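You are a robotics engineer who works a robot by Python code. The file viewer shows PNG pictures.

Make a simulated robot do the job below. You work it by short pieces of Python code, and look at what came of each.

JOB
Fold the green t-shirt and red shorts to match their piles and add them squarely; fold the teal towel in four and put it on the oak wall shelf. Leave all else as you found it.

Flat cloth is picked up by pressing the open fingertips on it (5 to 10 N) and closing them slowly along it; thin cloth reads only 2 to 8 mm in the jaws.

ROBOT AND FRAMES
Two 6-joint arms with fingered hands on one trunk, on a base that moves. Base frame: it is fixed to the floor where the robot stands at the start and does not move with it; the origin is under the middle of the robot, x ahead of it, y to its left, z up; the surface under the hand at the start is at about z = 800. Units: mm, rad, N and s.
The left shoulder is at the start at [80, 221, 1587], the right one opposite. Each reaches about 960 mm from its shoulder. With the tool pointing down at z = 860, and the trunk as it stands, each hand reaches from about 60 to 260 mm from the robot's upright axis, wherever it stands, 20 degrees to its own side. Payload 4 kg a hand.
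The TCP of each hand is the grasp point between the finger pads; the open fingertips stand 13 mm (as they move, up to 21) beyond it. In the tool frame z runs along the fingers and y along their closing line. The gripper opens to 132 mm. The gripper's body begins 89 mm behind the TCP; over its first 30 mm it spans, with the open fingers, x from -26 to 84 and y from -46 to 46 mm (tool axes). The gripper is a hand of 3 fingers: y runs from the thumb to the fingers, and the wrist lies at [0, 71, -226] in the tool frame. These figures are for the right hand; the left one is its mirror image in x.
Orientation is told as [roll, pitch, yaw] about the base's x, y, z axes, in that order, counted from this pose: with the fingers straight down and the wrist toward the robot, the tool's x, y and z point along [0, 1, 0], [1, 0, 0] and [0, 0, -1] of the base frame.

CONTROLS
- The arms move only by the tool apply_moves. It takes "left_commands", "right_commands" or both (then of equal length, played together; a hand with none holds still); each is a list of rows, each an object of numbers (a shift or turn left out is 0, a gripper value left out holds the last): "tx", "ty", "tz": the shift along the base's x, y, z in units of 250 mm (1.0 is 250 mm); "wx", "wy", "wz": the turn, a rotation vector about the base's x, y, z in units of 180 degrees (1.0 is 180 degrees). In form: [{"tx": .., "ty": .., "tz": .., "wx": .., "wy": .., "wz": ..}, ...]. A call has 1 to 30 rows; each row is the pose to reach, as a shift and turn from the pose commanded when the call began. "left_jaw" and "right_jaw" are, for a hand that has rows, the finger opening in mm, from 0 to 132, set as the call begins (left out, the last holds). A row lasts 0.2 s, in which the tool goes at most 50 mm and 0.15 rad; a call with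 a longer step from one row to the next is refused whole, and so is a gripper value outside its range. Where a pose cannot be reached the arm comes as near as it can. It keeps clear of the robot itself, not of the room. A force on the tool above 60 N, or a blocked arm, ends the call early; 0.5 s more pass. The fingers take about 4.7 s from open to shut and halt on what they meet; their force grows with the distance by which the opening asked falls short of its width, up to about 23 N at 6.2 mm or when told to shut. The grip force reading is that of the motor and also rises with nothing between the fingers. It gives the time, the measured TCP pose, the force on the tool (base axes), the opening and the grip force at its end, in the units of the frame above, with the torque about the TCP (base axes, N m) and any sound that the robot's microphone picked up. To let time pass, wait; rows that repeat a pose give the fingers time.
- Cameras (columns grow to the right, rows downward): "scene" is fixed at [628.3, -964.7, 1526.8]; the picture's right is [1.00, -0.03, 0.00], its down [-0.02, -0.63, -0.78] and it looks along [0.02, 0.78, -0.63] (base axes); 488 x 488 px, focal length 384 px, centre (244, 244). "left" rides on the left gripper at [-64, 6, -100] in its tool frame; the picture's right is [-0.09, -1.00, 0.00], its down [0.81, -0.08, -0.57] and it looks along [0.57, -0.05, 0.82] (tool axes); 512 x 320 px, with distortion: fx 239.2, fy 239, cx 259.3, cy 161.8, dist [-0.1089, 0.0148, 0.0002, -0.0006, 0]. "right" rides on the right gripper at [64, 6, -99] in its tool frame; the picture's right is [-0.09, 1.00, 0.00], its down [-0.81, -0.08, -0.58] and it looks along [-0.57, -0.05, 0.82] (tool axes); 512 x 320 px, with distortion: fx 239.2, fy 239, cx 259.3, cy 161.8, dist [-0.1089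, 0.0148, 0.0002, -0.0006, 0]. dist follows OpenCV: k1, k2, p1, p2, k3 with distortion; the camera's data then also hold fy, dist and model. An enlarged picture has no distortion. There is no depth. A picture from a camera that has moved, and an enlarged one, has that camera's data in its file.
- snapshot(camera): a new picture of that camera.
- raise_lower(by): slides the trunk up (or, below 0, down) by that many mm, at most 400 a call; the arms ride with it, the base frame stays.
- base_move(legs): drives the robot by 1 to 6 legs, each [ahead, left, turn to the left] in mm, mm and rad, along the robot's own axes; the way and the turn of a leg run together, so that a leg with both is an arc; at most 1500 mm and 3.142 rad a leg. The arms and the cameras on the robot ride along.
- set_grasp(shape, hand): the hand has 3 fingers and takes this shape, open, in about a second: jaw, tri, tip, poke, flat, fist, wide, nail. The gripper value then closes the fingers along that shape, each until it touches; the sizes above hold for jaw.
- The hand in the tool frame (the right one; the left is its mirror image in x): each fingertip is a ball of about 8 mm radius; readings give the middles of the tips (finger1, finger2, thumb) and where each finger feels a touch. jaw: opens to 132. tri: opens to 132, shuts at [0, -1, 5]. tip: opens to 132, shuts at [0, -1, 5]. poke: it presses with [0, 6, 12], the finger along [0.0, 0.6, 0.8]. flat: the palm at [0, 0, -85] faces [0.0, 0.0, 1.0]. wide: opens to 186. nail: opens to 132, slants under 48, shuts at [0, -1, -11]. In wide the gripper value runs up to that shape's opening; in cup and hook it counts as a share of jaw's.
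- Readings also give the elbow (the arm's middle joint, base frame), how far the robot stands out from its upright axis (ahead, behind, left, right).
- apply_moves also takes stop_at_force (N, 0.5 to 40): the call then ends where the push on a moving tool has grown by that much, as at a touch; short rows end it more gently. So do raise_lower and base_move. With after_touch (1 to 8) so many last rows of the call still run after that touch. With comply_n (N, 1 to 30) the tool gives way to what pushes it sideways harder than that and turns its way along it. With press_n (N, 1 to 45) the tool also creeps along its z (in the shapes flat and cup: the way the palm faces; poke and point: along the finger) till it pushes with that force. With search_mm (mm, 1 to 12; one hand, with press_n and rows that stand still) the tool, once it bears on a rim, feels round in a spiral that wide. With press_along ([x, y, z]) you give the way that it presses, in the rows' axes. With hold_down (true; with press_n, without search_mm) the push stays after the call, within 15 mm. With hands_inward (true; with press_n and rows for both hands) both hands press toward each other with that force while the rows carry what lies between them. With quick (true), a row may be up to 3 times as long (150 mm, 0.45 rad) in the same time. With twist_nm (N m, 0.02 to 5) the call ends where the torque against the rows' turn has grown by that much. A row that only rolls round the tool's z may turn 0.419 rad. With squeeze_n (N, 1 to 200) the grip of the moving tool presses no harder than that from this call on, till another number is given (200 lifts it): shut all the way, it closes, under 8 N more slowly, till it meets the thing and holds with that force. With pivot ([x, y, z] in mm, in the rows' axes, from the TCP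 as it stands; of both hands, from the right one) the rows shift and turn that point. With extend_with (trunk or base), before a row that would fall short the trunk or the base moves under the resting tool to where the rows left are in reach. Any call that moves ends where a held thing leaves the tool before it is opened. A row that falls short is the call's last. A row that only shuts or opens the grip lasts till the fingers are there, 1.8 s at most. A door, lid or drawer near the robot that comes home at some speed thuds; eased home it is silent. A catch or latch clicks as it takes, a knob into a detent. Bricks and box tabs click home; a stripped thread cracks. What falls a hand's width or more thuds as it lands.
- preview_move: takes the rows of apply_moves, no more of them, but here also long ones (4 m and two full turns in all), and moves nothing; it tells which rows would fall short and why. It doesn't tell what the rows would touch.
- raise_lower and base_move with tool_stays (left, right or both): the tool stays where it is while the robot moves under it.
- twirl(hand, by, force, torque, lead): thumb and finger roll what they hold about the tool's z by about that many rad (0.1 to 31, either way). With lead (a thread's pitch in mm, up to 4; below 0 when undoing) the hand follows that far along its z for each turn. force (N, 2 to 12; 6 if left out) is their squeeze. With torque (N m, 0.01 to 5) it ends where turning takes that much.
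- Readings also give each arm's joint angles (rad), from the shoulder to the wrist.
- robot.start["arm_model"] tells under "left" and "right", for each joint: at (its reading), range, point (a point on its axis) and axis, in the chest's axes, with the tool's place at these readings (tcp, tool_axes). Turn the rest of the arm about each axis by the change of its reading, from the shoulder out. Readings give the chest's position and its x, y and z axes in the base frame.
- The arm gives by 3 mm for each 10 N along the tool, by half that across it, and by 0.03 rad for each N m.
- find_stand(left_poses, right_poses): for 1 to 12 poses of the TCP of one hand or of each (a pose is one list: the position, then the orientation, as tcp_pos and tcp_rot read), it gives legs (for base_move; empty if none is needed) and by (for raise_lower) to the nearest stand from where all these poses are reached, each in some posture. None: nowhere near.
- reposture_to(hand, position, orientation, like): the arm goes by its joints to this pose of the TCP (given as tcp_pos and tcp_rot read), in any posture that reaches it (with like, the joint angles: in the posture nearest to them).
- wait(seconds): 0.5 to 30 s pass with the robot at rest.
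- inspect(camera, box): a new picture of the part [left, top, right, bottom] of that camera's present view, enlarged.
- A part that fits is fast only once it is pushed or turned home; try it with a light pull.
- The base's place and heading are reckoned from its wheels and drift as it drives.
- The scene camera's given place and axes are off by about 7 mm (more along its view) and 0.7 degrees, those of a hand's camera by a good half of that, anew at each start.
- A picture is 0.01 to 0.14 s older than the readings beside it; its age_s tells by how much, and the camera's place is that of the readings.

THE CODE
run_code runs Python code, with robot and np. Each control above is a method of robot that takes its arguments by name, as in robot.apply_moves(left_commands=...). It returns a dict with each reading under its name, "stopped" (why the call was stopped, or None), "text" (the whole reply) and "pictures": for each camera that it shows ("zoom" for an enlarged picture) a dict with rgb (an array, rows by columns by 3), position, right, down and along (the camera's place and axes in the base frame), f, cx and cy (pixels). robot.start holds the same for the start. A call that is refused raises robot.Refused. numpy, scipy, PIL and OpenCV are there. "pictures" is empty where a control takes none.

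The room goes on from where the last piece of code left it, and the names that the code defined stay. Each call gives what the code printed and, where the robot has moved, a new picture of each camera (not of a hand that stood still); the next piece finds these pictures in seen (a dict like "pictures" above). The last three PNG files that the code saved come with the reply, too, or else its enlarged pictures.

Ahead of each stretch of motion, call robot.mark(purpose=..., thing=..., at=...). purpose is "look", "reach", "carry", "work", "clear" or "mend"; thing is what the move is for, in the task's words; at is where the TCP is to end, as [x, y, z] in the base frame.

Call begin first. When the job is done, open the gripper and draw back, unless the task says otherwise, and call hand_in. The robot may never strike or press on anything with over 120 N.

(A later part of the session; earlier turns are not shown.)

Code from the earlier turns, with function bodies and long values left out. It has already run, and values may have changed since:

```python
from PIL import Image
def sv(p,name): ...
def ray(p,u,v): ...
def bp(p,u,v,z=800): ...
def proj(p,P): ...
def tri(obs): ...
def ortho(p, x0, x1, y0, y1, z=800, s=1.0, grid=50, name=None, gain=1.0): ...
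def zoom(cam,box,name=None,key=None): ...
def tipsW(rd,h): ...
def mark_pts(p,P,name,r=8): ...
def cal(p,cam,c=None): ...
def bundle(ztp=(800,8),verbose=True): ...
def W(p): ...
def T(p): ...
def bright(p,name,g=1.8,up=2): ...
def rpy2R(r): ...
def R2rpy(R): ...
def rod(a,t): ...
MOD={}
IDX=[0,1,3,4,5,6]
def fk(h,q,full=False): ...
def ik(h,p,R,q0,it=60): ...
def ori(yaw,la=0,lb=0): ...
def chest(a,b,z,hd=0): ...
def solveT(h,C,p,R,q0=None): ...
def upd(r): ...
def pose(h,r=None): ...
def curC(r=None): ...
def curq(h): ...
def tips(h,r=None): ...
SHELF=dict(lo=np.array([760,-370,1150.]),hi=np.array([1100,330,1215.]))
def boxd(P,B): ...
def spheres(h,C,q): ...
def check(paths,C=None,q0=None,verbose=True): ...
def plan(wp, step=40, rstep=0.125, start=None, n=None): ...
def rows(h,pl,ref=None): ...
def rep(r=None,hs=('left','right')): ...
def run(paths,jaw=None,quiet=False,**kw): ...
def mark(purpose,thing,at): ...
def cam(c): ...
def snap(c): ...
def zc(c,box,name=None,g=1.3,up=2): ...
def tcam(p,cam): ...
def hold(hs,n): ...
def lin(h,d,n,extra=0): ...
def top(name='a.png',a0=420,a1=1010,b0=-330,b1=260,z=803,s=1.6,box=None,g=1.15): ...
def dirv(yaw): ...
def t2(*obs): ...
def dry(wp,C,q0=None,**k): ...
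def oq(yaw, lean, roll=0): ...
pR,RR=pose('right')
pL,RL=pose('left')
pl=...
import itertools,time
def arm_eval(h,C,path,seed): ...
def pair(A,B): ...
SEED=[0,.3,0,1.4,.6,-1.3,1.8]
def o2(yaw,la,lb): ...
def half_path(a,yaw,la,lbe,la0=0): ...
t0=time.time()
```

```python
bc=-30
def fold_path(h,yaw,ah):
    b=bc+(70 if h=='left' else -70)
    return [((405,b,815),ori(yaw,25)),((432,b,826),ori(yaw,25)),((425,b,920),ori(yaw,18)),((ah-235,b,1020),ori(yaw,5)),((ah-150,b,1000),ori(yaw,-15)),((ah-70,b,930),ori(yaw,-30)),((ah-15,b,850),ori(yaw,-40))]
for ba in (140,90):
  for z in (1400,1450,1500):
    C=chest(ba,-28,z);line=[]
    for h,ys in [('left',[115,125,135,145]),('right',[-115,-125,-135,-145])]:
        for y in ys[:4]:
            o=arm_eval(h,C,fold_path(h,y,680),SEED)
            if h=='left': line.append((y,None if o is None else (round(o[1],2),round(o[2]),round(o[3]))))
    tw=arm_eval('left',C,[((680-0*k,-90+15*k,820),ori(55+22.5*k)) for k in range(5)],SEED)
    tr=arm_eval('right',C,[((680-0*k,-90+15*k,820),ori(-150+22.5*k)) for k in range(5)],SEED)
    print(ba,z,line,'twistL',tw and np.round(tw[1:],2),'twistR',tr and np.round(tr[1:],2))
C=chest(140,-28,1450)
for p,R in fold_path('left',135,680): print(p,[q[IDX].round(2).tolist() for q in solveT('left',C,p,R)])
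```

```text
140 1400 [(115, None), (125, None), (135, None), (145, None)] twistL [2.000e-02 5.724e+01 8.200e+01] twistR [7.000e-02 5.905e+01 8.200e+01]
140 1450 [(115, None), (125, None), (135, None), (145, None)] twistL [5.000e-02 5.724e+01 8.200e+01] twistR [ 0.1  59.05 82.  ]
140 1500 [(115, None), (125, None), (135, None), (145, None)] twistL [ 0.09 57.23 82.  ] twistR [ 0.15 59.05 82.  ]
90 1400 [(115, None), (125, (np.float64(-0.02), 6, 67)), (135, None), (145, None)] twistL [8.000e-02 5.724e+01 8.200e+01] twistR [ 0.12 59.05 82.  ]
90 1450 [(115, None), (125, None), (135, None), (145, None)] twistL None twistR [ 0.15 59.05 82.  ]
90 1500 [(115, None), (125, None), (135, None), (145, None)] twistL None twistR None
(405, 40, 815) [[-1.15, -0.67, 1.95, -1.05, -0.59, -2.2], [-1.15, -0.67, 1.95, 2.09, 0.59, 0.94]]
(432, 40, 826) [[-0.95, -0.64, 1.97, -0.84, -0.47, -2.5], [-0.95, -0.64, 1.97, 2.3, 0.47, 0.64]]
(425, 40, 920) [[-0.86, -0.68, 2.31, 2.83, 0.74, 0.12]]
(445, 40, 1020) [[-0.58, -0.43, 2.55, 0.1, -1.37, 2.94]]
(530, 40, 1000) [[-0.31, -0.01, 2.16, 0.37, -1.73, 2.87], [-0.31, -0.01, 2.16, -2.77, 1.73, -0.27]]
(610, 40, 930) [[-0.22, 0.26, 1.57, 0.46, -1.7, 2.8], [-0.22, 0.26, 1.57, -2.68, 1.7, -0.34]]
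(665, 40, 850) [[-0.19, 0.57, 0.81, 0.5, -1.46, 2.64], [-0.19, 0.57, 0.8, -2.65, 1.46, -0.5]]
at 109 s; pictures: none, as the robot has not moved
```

```python
rep()
def fold_path(h,yaw,ah):
    b=bc+(72 if h=='left' else -72)
    return [((490,b,816),ori(yaw,0)),((462,b,900),ori(yaw,-4)),((ah-230,b,1000),ori(yaw,-10)),((ah-150,b,990),ori(yaw,-20)),((ah-70,b,925),ori(yaw,-32)),((ah-20,b,850),ori(yaw,-40))]
for z in (1420,1450,1480):
    C=chest(140,-28,z)
    for ah in (680,700):
        l=arm_eval('left',C,fold_path('left',137,ah),SEED);r_=arm_eval('right',C,fold_path('right',-137,ah),SEED)
        print(z,ah,l and np.round(l[1:],2),r_ and np.round(r_[1:],2),l and r_ and round(pair(l[0],r_[0])))
    tr=arm_eval('right',C,[((680+8*k,-100+17.5*k,820),ori(-150+22.5*k)) for k in range(5)],SEED);print('  twist',tr and np.round(tr[1:],2))
```

```text
t 108.5 stopped None chest [ 140.  -27. 1310.] []
  left [600.2 110.2 930.4] yaw 119 z [ 0.34 -0.   -0.94] F [-0.3  0.4  0. ] gap 36.0 gf 0.0 tipz [924.8 917.2 931.1] {}
  right [ 600.  -290.3  930. ] yaw -133 z [ 0.34  0.   -0.94] F [ 0.6  0.2 -0.5] gap 35.8 gf 0.0 tipz [921.9 915.8 932.5] {}
1420 680 [-3.000e-02  8.120e+00  7.745e+01] [-1.000e-02  8.080e+00  7.745e+01] 44
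1420 700 [-1.000e-02 -1.063e+01  7.745e+01] [ 1.000e-02 -1.067e+01  7.745e+01] 44
  twist [ 0.11 51.34 82.  ]
1450 680 [-1.000e-02  8.120e+00  7.745e+01] [2.000e-02 8.080e+00 7.745e+01] 44
1450 700 [ 2.000e-02 -1.063e+01  7.745e+01] [ 4.000e-02 -1.066e+01  7.745e+01] 44
  twist [ 0.13 51.34 82.  ]
1480 680 [2.000e-02 8.130e+00 7.745e+01] [5.000e-02 8.090e+00 7.745e+01] 44
1480 700 [ 5.000e-02 -1.063e+01  7.745e+01] [ 7.000e-02 -1.066e+01  7.745e+01] 44
  twist [ 0.16 51.34 82.  ]
at 109 s; pictures: none, as the robot has not moved
```

```python
mark('reach','green t-shirt',(680,-105,820))
r=upd(robot.raise_lower(by=170,tool_stays='both'));rep(r)
pl=plan({'right':[((660,-150,880),ori(-146,5)),((680,-105,850),ori(-150)),((680,-105,826),ori(-150))]},step=22);check(pl)
r=run(pl,jaw={'right':125})
r=run(hold(['right'],7),press_n=3.5)
```

```text
t 111.5 stopped None chest [ 140.  -27. 1478.] []
  left [600.6 109.7 929.3] yaw 119 z [ 0.34 -0.   -0.94] F [-0.6  1.6 -0.3] gap 36.0 gf 0.0 tipz [923.7 916.1 930. ] {}
  right [ 599.9 -290.   929.7] yaw -133 z [ 0.34  0.   -0.94] F [ 0.4 -0.2 -0.5] gap 35.8 gf 0.1 tipz [921.5 915.6 932.2] {}
right bad [] shelf 98.0 @ 10 table 88.0 elbow 1.41 2.0 j5 0.77 j6 0.84 1.14 j7 2.8
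  between arms 137 @ 12
t 114.5 stopped None chest [ 141.  -27. 1478.] []
  right [ 680.4 -104.5  826.2] yaw -150 z [-0. -0. -1.] F [ 0.1 -0.1  0.4] gap 124.4 gf 0.1 tipz [822.  820.4 822. ] {}
t 116.4 stopped None chest [ 141.  -27. 1478.] []
  right [ 679.7 -104.4  817.4] yaw -150 z [-0. -0. -1.] F [ 0.6 -0.4  1.1] gap 124.4 gf 0.0 tipz [813.2 811.6 813.2] {}
at 116 s; pictures: scene, right
```

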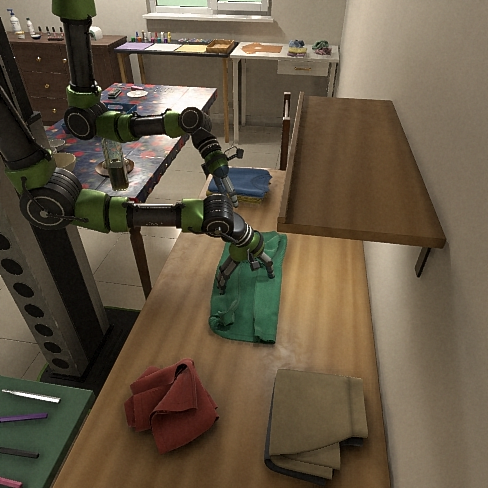

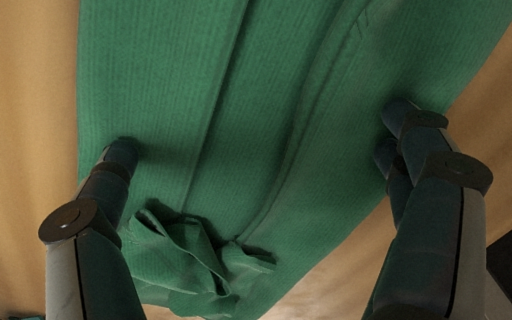

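```python
mark('work','green t-shirt',(721,-30,816))
p,R=pose('right')
pl=plan({'right':[((693,-82,p[2]),ori(-123))]},step=10,rstep=0.07);pl['right']=[(p,R)]*2+pl['right']
r=run(pl,press_n=3.5)
p=top('a.png',a0=440,a1=960,b0=-330,b1=220,s=1.5)
```

```text
t 119.0 stopped None chest [ 141.  -27. 1478.] []
  right [693.5 -82.4 817.6] yaw -123 z [-0. -0. -1.] F [-0.4 -0.7  1.7] gap 119.6 gf 0.8 tipz [812.5 811.5 813. ] {}
at 119 s; pictures: scene, right, a.png
```

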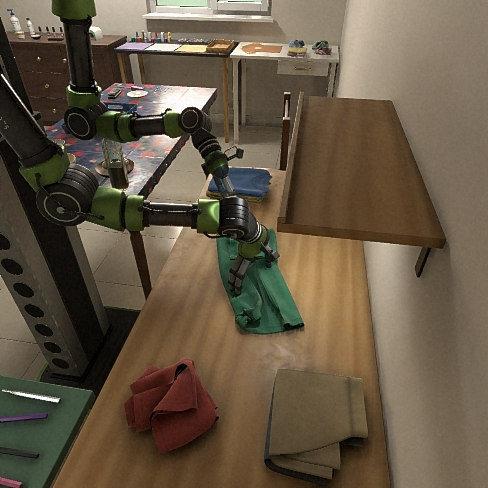

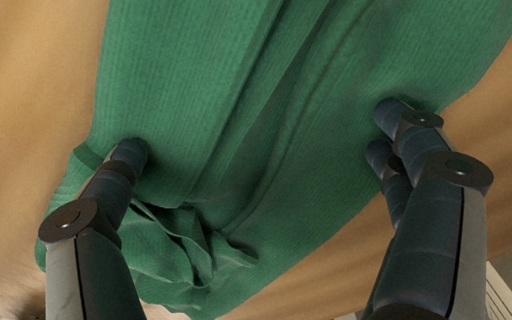

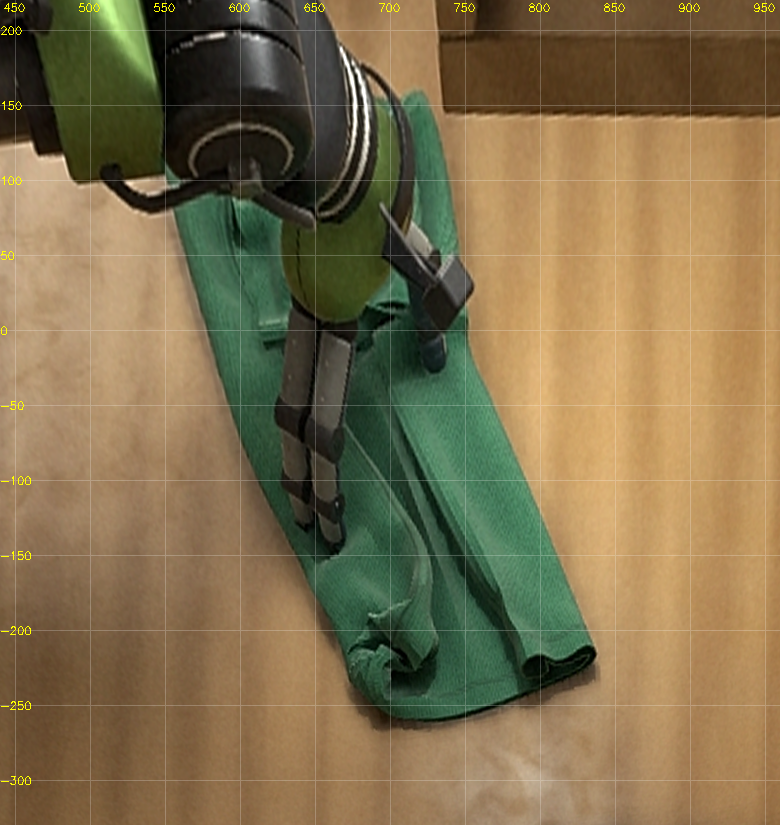

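```python
L7=snap('left');bright(L7,'a.png',1.3);ortho(L7,500,880,-280,200,z=806,s=1.8,name='b.png',gain=1.4)
R7=snap('right');ortho(R7,500,880,-280,200,z=806,s=1.8,name='c.png',gain=1.7)
```

```text
at 119 s; pictures: a.png, b.png, c.png
```

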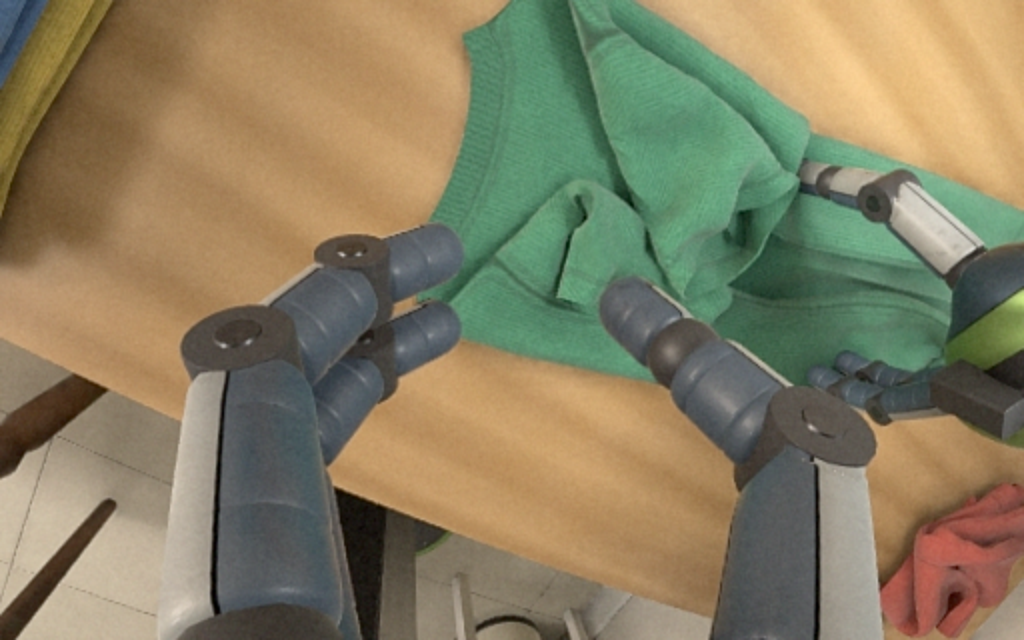

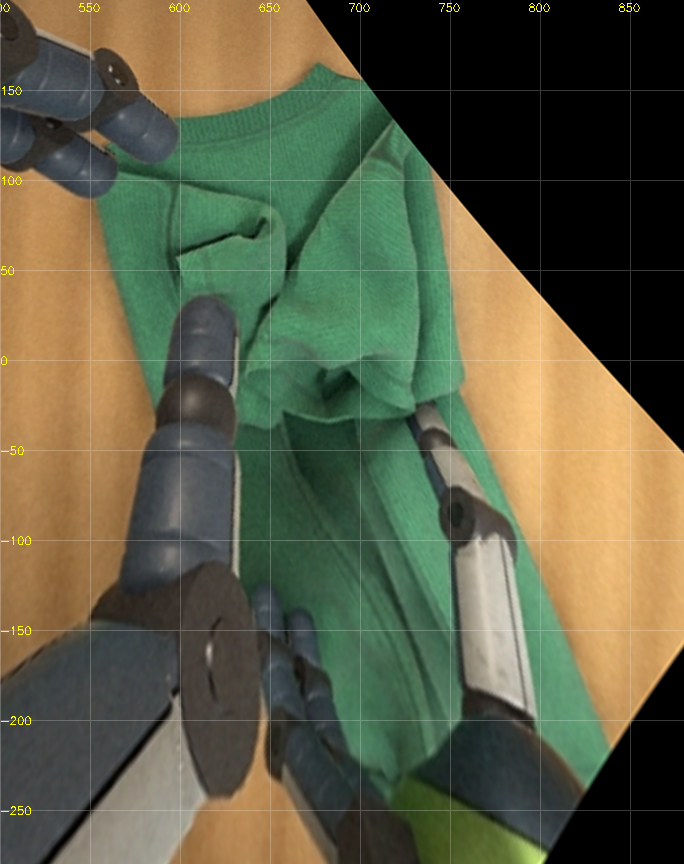

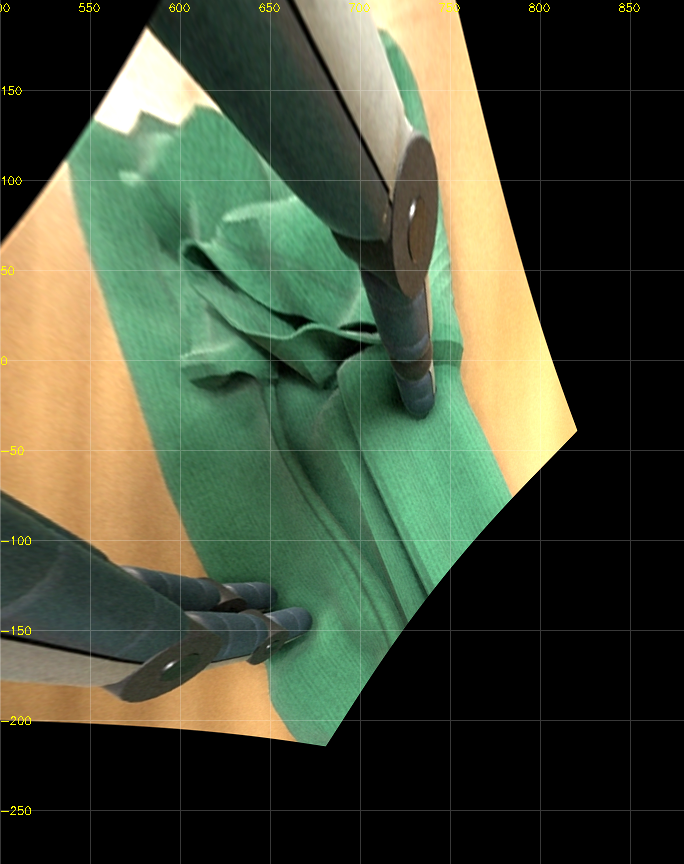

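```python
pR,RR=pose('right')
pl=plan({'left':[((620,108,890),ori(60,12)),((636,108,850),ori(24,2)),((636,108,823),ori(20))]},step=25);check(pl)
def swing(n0=0):
    L=[];Rr=[]
    for s in np.linspace(0,1,6)[1:]:
        c=np.array([693+30*min(1,s*1.4),-82+52*s]);ang=np.radians(106.6+(180-106.6)*s**0.85);d=198+14*min(1,s*3)
        L.append(((c[0]+d*np.cos(ang),c[1]+d*np.sin(ang),pose('left')[0][2] if n0 else 816),ori(20+70*s**0.85)))
        Rr.append(((c[0],c[1],pR[2]),ori(-123+58*s**1.15)))
    return {'left':L,'right':Rr}
q=check(pl,verbose=False)
pl2=plan(swing(),start={'left':(np.array([636,108,816.]),ori(20)),'right':(pR,RR)},step=16,rstep=0.08);print(len(pl2['left']));check(pl2,q0={'left':q['left'],'right':curq('right')})
r=robot.preview_move(left_commands=rows('left',pl['left']));print(r['text'])
```

```text
left bad [(12, np.float64(0.07)), (13, np.float64(0.13)), (14, np.float64(0.17)), (15, np.float64(0.14)), (16, np.float64(0.11))] shelf 39.0 @ 14 table 81.0 elbow 1.09 2.01 j5 0.71 j6 1.11 1.96 j7 1.89
  between arms 51 @ 16
18
left bad [(0, np.float64(0.07)), (1, np.float64(0.06)), (2, np.float64(0.04)), (3, np.float64(0.01))] shelf 72.0 @ 0 table 75.0 elbow 1.11 1.62 j5 0.7 j6 1.22 1.96 j7 1.91
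right bad [] shelf 53.0 @ 17 table 80.0 elbow 0.63 1.25 j5 0.72 j6 1.0 1.41 j7 2.17
  between arms 54 @ 0
left hand would fall short: row 14, 15, 16, 17 (row 14: joint 5 at its end (1 is at the shoulder); short by 7.0 mm and 0.122 rad; the last pose is in reach with the trunk moved by 50.0 mm; with extend_with the robot looks for a place from which the rows are in reach)
left fingertips at the last pose, as now bent (base frame): [[672.0, -19.0, 818.0], [669.0, 5.0, 818.0], [618.0, -15.0, 819.0]]
at 119 s; pictures: scene
```

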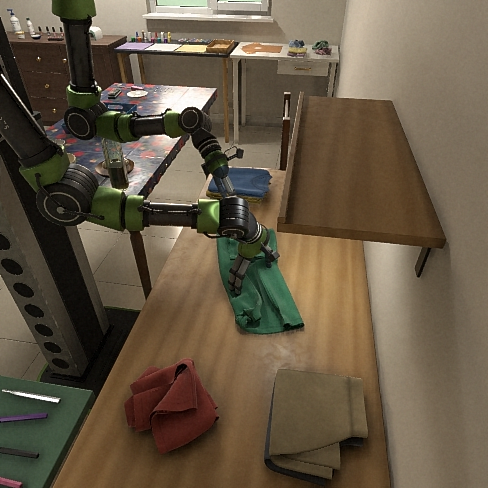

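```python
pl=plan({'left':[((622,112,885),ori(80,10)),((640,113,848),ori(54,2)),((640,113,820),ori(52))]},step=25);check(pl)
mark('reach','green t-shirt',(640,113,816))
r=run(pl,jaw={'left':12})
r=run(hold(['left','right'],5),press_n=4)
```

```text
left bad [] shelf 56.0 @ 10 table 82.0 elbow 1.18 2.01 j5 0.71 j6 1.11 1.87 j7 1.9
  between arms 81 @ 12
t 122.2 stopped None chest [ 142.  -27. 1478.] []
  left [639.5 113.1 819.8] yaw 52 z [-0. -0. -1.] F [ 0.3 -0.   0. ] gap 11.4 gf 0.1 tipz [814.2 814.2 816.1] {}
t 123.7 stopped None chest [ 141.  -27. 1478.] []
  left [639.4 112.7 815.2] yaw 52 z [ 0. -0. -1.] F [-0.6  0.5  4.2] gap 12.0 gf 0.1 tipz [809.6 809.6 811.4] {}
  right [693.2 -82.  816.7] yaw -123 z [-0. -0. -1.] F [ 0.5 -0.5  3.9] gap 119.6 gf 0.6 tipz [812.4 810.7 811.6] {}
at 124 s; pictures: scene, left
```

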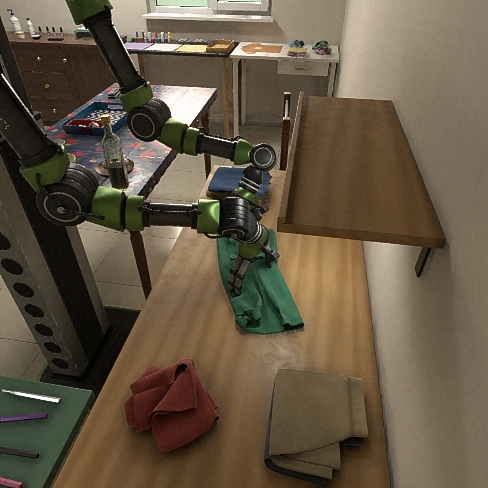

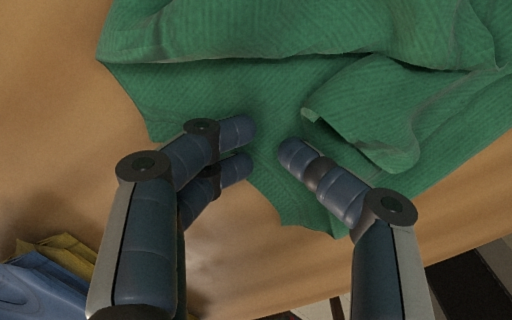

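```python
zL=pose('left')[0][2];zR=pose('right')[0][2]
def swing(ss):
    L=[];Rr=[]
    for s in ss:
        c=np.array([693+28*min(1,s*1.4),-82+52*s]);ang=np.radians(105.2+74.8*s**0.8);d=202+14*min(1,s*4)
        L.append(((c[0]+d*np.cos(ang),c[1]+d*np.sin(ang),zL),ori(52+73*s**0.8)))
        Rr.append(((c[0],c[1],zR),ori(-123+58*s**1.1)))
    return {'left':L,'right':Rr}
pl=plan(swing([0.1,0.2,0.3,0.42]),step=12,rstep=0.07);check(pl)
mark('work','green t-shirt',(505,-30,815))
r=run(pl,jaw={'right':130},press_n=3.5)
p=top('a.png',a0=440,a1=960,b0=-330,b1=220,s=1.5)
```

```text
left bad [] shelf 83.0 @ 0 table 77.0 elbow 1.21 1.63 j5 0.7 j6 1.43 1.82 j7 1.63
right bad [] shelf 70.0 @ 10 table 79.0 elbow 1.06 1.25 j5 0.69 j6 0.99 1.17 j7 2.17
  between arms 83 @ 0
t 126.8 stopped None chest [ 141.  -27. 1478.] []
  left [538.7  71.8 815.4] yaw 89 z [ 0.  0. -1.] F [1.9 1.8 3.4] gap 11.8 gf 0.0 tipz [809.9 810.9 811.5] {}
  right [709.  -60.7 816.6] yaw -100 z [ 0.  0. -1.] F [-0.9 -1.1  4.3] gap 130.6 gf 0.2 tipz [811.3 811.1 811.5] {}
at 127 s; pictures: scene, right, left, a.png
```

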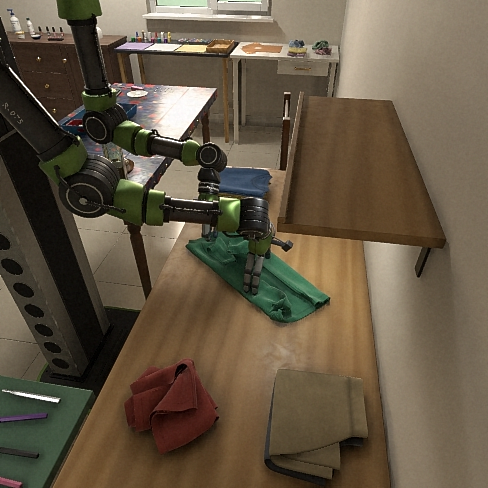

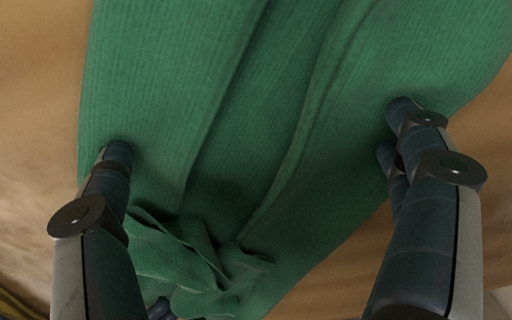

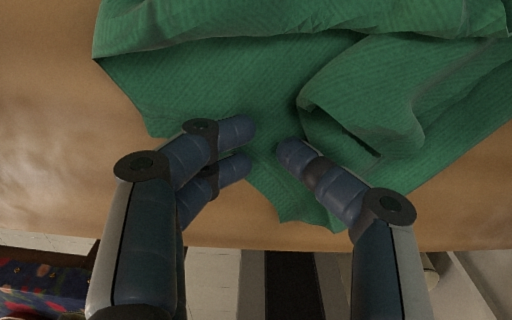

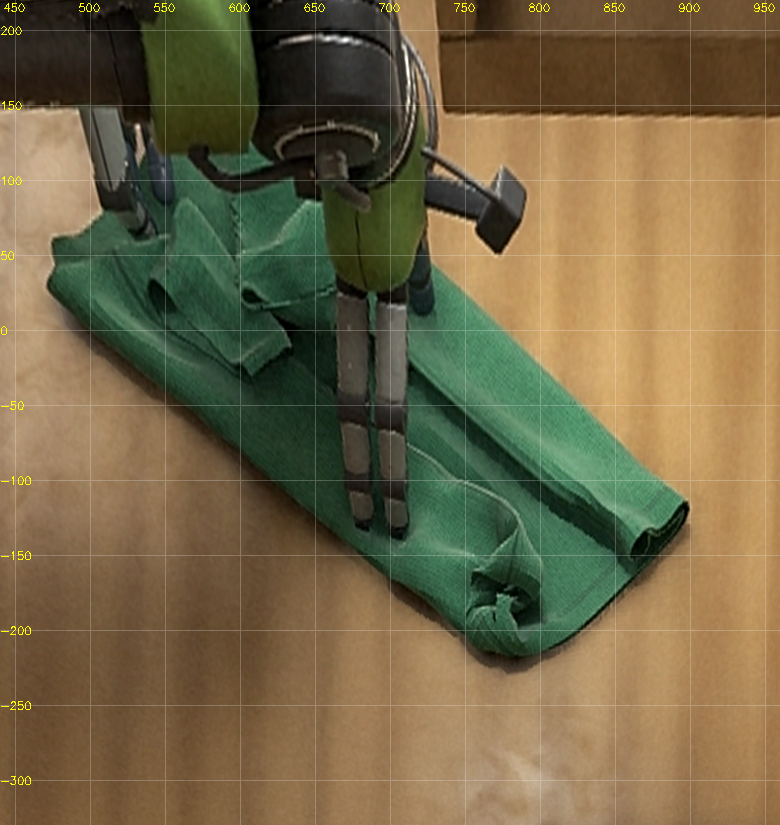

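```python
L=[];Rr=[]
for s in np.linspace(0,1,5)[1:]:
    c=np.array([709+13*min(1,s*1.6),-60.7+31*s]);ang=np.radians(142.2+37.8*s)
    L.append(((c[0]+215*np.cos(ang),c[1]+215*np.sin(ang),zL),ori(89+37*s)));Rr.append(((c[0],c[1],zR),ori(-100+38*s)))
pl=plan({'left':L,'right':Rr},step=13,rstep=0.07);check(pl)
r=run(pl,press_n=3.5)
mark('clear','green t-shirt',(490,42,900))
pl=plan({'left':[((507,-29,850),ori(126)),((495,40,905),ori(137))],'right':[((720,-30,852),ori(-64,6)),((560,-190,905),ori(-125,5))]},step=32);check(pl)
r=run(pl,jaw={'left':32,'right':None} if False else {'left':14})
p=top('a.png',a0=420,a1=960,b0=-200,b1=150,s=1.8);zc('scene',[170,220,350,340],'b.png',1.2)
```

```text
left bad [] shelf 189.0 @ 0 table 77.0 elbow 1.64 1.71 j5 0.69 j6 0.85 1.39 j7 2.67
right bad [] shelf 54.0 @ 11 table 79.0 elbow 0.58 1.04 j5 0.72 j6 1.19 1.43 j7 1.75
  between arms 94 @ 9
t 130.0 stopped None chest [ 141.  -27. 1478.] []
  left [506.5 -29.5 815.3] yaw 126 z [-0. -0. -1.] F [0.6 1.9 3.9] gap 12.6 gf 0.0 tipz [809.7 810.8 810.8] {}
  right [723.4 -29.6 816.6] yaw -62 z [-0. -0. -1.] F [-0.3 -1.3  3.6] gap 131.2 gf 0.0 tipz [811.  810.8 812.9] {}
left bad [] shelf 236.0 @ 4 table 96.0 elbow 1.76 2.08 j5 0.29 j6 0.91 1.07 j7 2.82
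right bad [] shelf 19.0 @ 2 table 98.0 elbow 0.83 2.0 j5 0.67 j6 1.26 1.5 j7 2.1
  between arms 66 @ 6
t 133.1 stopped None chest [ 140.  -27. 1478.] []
  left [495.1  39.2 904.3] yaw 137 z [-0. -0. -1.] F [-0.4 -0.3  0. ] gap 14.4 gf 0.0 tipz [899.3 899.5 899.8] {}
  right [ 559.5 -189.9  904. ] yaw -125 z [ 0.09  0.01 -1.  ] F [0.4 0.2 0.1] gap 131.2 gf 0.1 tipz [894.2 892.9 904.7] {}
at 133 s; pictures: scene, right, left, a.png, b.png
```

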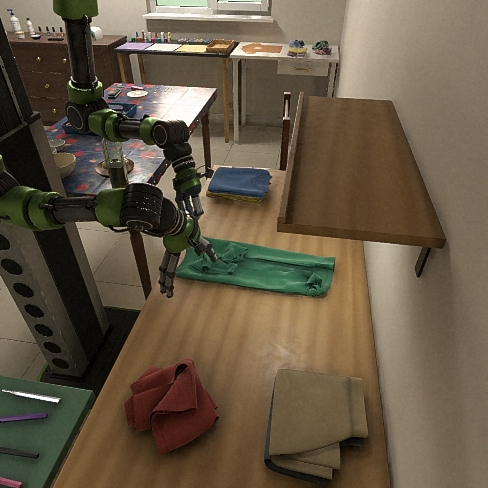

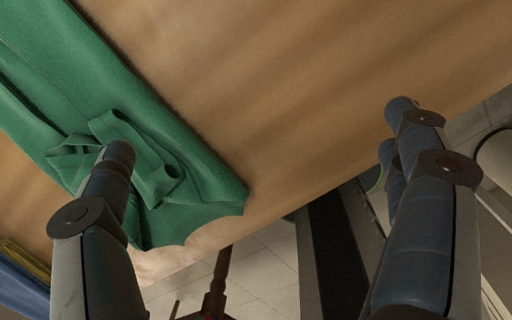

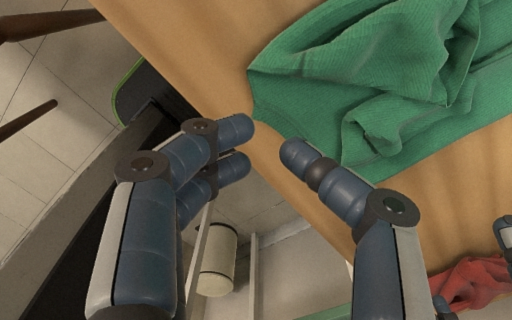

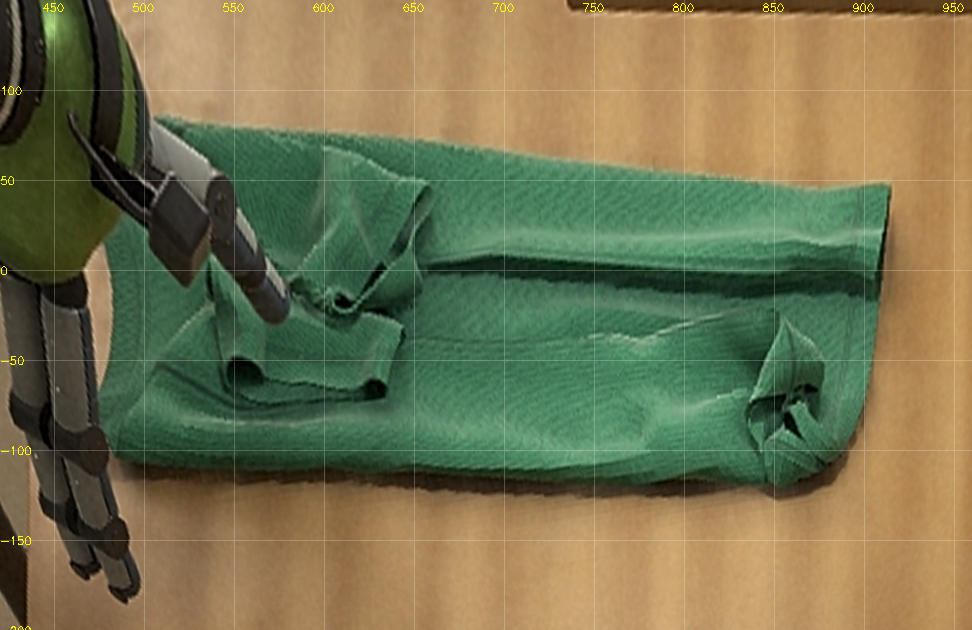

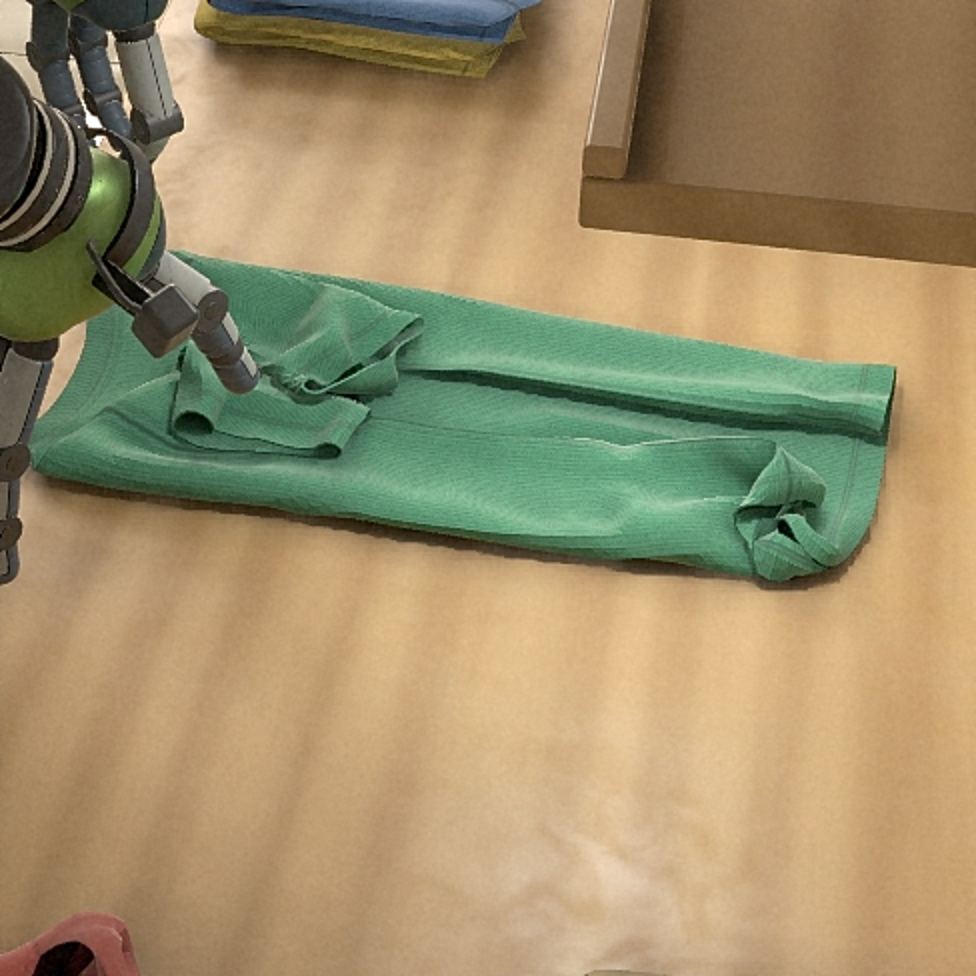

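```python
L8=cam('left');R8=cam('right')
a=ortho(L8,430,690,-150,130,z=806,s=2.2,grid=20,gain=1.4);b=ortho(R8,430,690,-150,130,z=806,s=2.2,grid=20,gain=1.6);Image.fromarray(np.hstack([a,b])).save('a.png')
zl=zc('left',[210,20,340,140],'b.png',1.4);zr=zc('right',[110,150,270,270],'c.png',1.7)
```

```text
at 133 s; pictures: a.png, b.png, c.png
```

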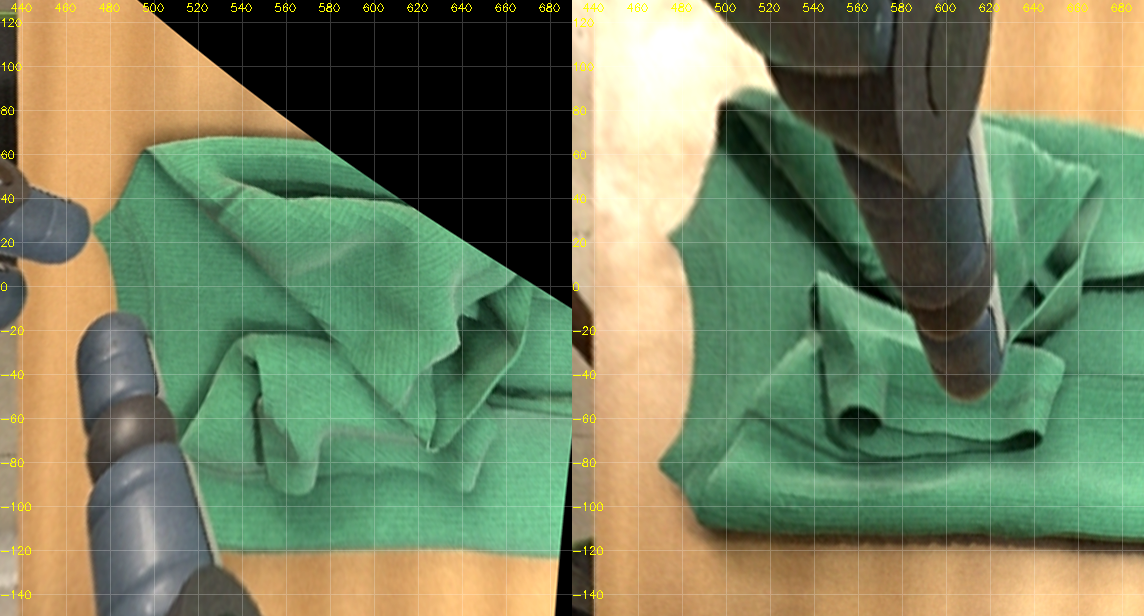

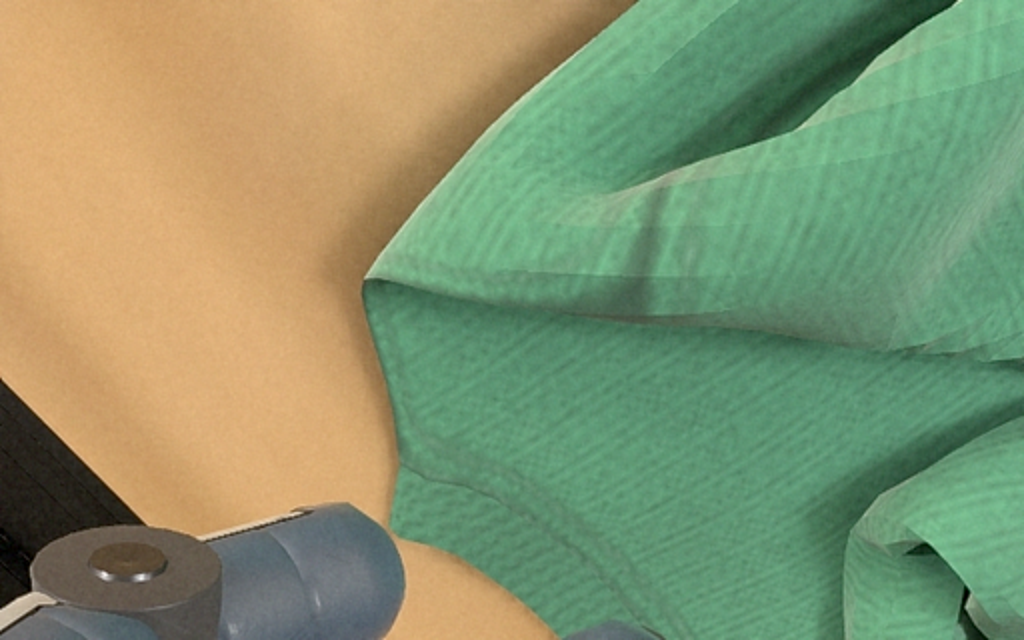

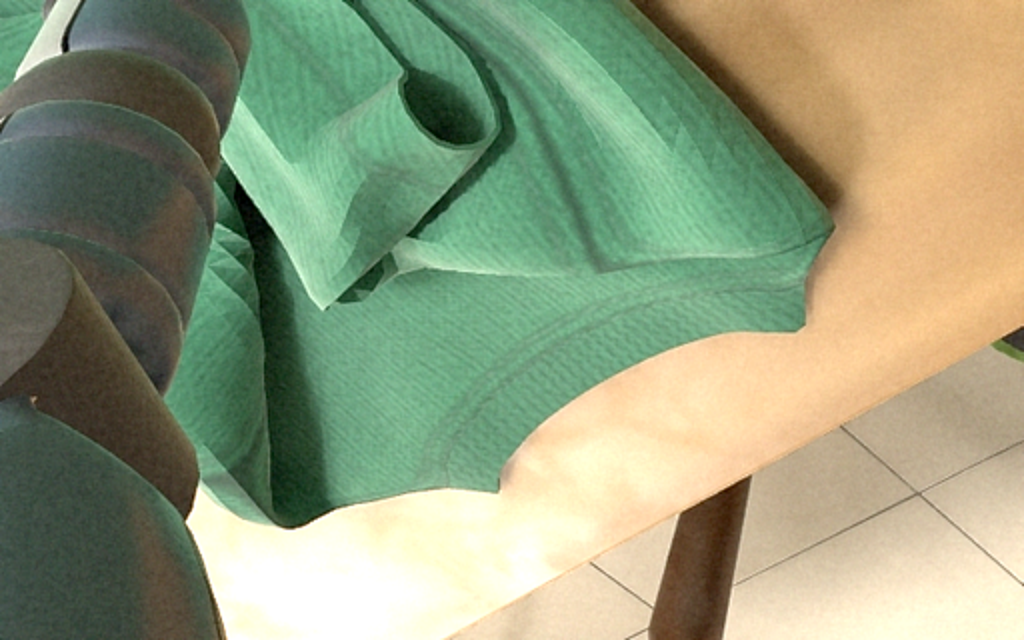

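```python
cl=np.array([523,42,826])+23.5*dirv(139); cr=np.array([513,-86,826])+23.5*dirv(-139)
pl=plan({'left':[(cl+(-2,-4,60),oq(138,2)),(cl+(0,0,30),oq(139,4)),(cl,oq(139,4))],'right':[(cr+(20,-35,72),oq(-134,4)),(cr+(0,0,35),oq(-139,4)),(cr,oq(-139,4))]},step=9,rstep=0.1);print(len(pl['left']));check(pl)
mark('reach','green t-shirt',cl)
r=run(pl,jaw={'left':30,'right':30})
r=run(hold(['left','right'],8),press_n=6,press_along=[0,0,-1])
```

```text
20
left bad [] shelf 247.0 @ 2 table 88.0 elbow 1.84 2.07 j5 0.36 j6 0.78 1.07 j7 2.79
right bad [] shelf 199.0 @ 0 table 88.0 elbow 1.86 2.06 j5 0.6 j6 0.76 1.25 j7 2.7
  between arms 69 @ 18
t 137.6 stopped None chest [ 139.  -27. 1478.] []
  left [505.2  57.3 826.1] yaw 139 z [ 0.06 -0.04 -1.  ] F [-1.2 -0.4  0.3] gap 30.2 gf 0.1 tipz [819.6 819.2 824.3] {}
  right [ 495.1 -101.5  826.6] yaw -139 z [ 0.05  0.04 -1.  ] F [ 0.3 -0.   0.3] gap 30.4 gf 0.1 tipz [820.4 820.3 824.3] {}
t 139.9 stopped None chest [ 138.  -27. 1478.] []
  left [504.7  57.4 815.9] yaw 139 z [ 0.06 -0.04 -1.  ] F [-0.4  1.7  6.5] gap 30.0 gf 0.0 tipz [809.4 808.9 814.2] {'left_touch': [None, [12.7, 21.6, 14.2], None]}
  right [ 495.1 -101.   815.6] yaw -139 z [ 0.05  0.04 -1.  ] F [-0.5 -1.2  7.6] gap 29.6 gf 0.1 tipz [809.3 809.2 813.4] {'right_touch': [None, [-12.6, 22.0, 13.8], None]}
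at 140 s; pictures: scene, right, left
```

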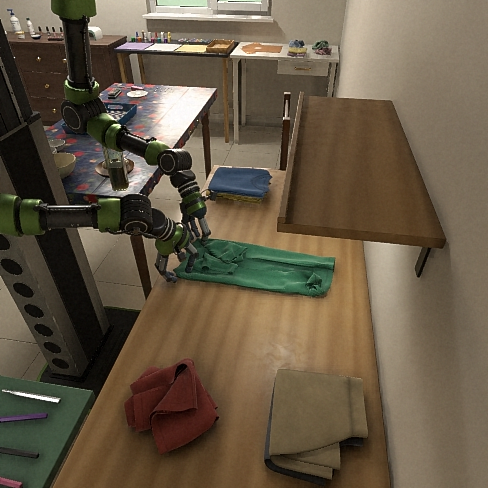

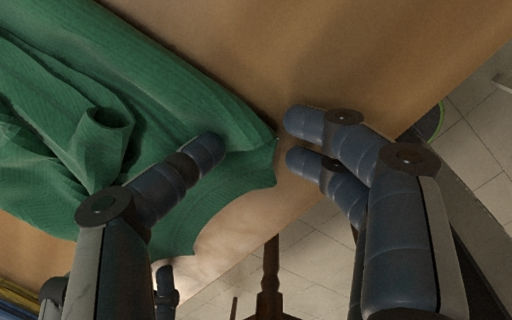

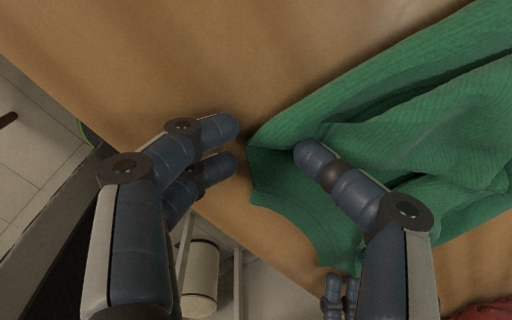

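```python
mark('work','green t-shirt',pose('left')[0])
r=run({'left':lin('left',-9*dirv(139),6,3),'right':lin('right',-9*dirv(-139),6,3)},jaw={'left':0,'right':0},press_n=6,press_along=[0,0,-1])
print(r['left_fingertips'],r['right_fingertips'])
zc('left',[190,70,350,220],'a.png',1.6);zc('right',[180,60,340,220],'b.png',1.6)
```

```text
t 142.3 stopped None chest [ 139.  -27. 1478.] []
  left [512.1  51.3 815.6] yaw 139 z [ 0.06 -0.05 -1.  ] F [ 0.8 -0.5  3. ] gap 0.0 gf 23.0 tipz [810.5 813.8 814. ] {}
  right [502.  -95.  815.1] yaw -139 z [ 0.05  0.04 -1.  ] F [ 0.3 -0.3  5.3] gap 0.0 gf 23.0 tipz [808.8 813.8 813.5] {}
[[-11.8, 4.2, 4.9], [12.4, -2.8, 2.0], [-0.1, -8.3, 2.2]] [[11.9, 3.2, 6.1], [-12.4, -2.3, 1.4], [0.1, -9.9, 2.2]]
at 142 s; pictures: scene, right, left, a.png, b.png
```

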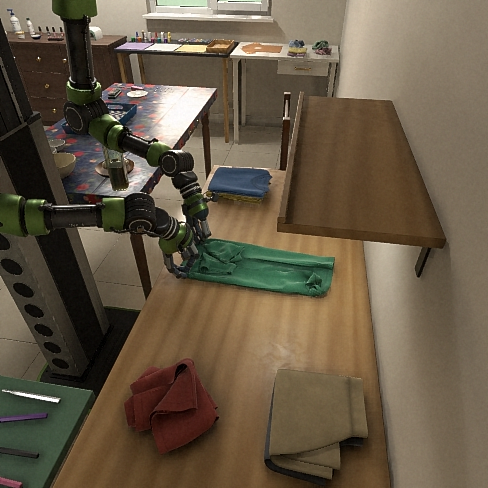

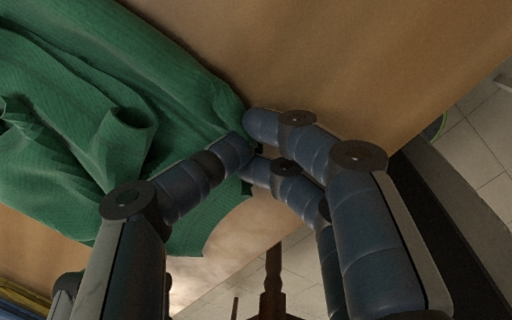

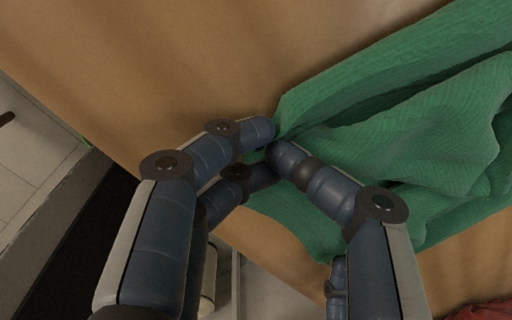

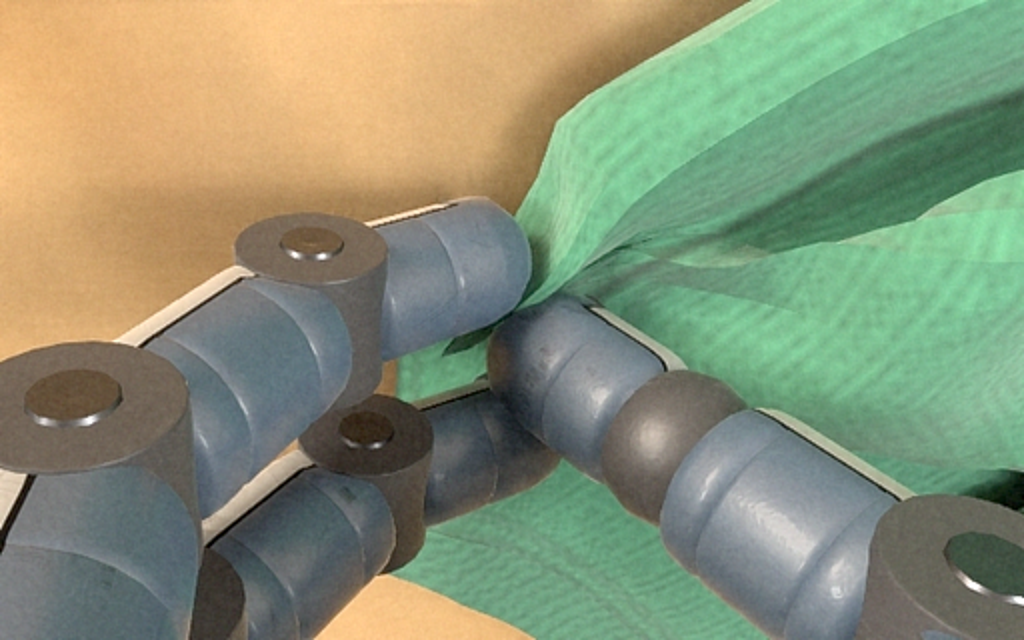

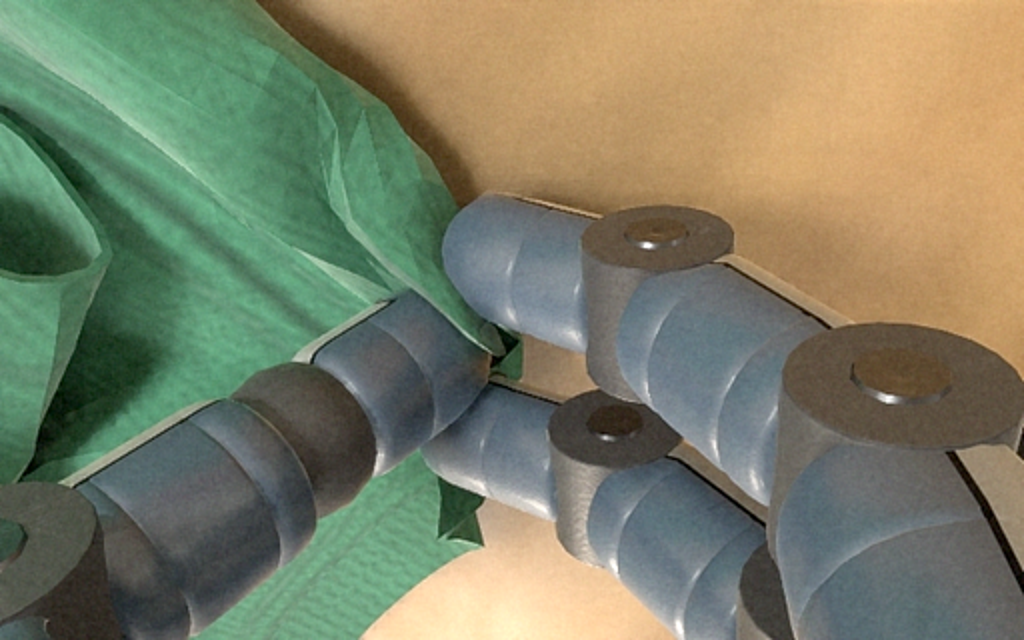

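```python
bL,bR=47,-101
def both(l): return {'left':[((a+3,bL,z),ori(y,la)) for a,z,y,la in l],'right':[((a-2,bR,z),ori(-y,la)) for a,z,y,la in l]}
for l in ([(480,860,137,-4),(440,940,134,-12),(435,1025,134,-14)],[(480,860,137,-4),(430,940,132,-12),(415,1010,130,-14)]):
    pl=plan(both(l),step=22);q=check(pl)
    r=robot.preview_move(left_commands=rows('left',pl['left']),right_commands=rows('right',pl['right']));print(r['text'][:330])
```

```text
left bad [] shelf 234.0 @ 11 table 88.0 elbow 1.83 2.39 j5 0.34 j6 0.81 1.68 j7 2.92
right bad [] shelf 239.0 @ 11 table 87.0 elbow 1.85 2.41 j5 0.34 j6 0.8 1.67 j7 2.91
  between arms 48 @ 7
every row is in reach
left fingertips at the last pose, as now bent (base frame): [[445.0, -24.0, 1017.0], [430.0, -43.0, 1023.0], [443.0, -41.0, 1020.0]]
right fingertips at the last pose, as now bent (base frame): [[410.0, -190.0, 1015.0], [402.0, -168.0, 1022.0], [414.0, -174.0, 1019.0]]
left bad [] shelf 253.0 @ 3 table 87.0 elbow 1.83 2.39 j5 0.37 j6 0.81 1.62 j7 2.86
right bad [] shelf 257.0 @ 3 table 87.0 elbow 1.85 2.41 j5 0.38 j6 0.8 1.61 j7 2.85
  between arms 48 @ 11
every row is in reach
left fingertips at the last pose, as now bent (base frame): [[426.0, -21.0, 1002.0], [410.0, -39.0, 1008.0], [423.0, -37.0, 1005.0]]
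right fingertips at the last pose, as now bent (base frame): [[391.0, -186.0, 1000.0], [382.0, -164.0, 1007.0], [394.0, -170.0, 1004.0]]
at 142 s; pictures: scene
```

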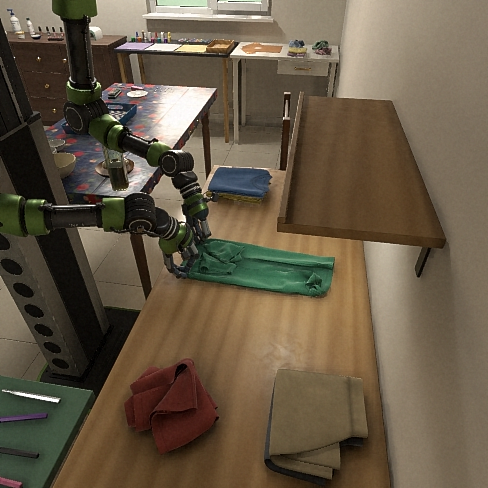

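```python
bL,bR=50,-100
pl=plan(both([(482,862,137,-4),(432,940,132,-12),(418,1010,130,-14)]),step=20)
mark('work','green t-shirt',(421,50,1010))
r=run(pl);print(r['left_fingertips'],r['right_fingertips'])
zc('scene',[130,180,320,330],'a.png',1.2);p=top('b.png',a0=420,a1=960,b0=-200,b1=150,s=1.8)
```

```text
t 145.4 stopped None chest [ 140.  -27. 1478.] []
  left [ 420.4   50.4 1008.4] yaw 129 z [-0.24 -0.   -0.97] F [-0.3 -0.6 -0.3] gap 0.0 gf 23.4 tipz [1002.4 1008.3 1004.9] {}
  right [ 415.5 -100.8 1008.4] yaw -130 z [-0.24  0.   -0.97] F [ 0.1 -0.1 -0.9] gap 0.0 gf 22.9 tipz [1000.8 1008.6 1005.7] {}
[[-11.8, 4.8, 4.7], [12.4, -2.8, 2.0], [-0.1, -8.3, 2.2]] [[11.9, 3.2, 6.1], [-12.7, -3.7, 1.6], [0.3, -8.1, 1.4]]
at 146 s; pictures: scene, right, left, a.png, b.png
```

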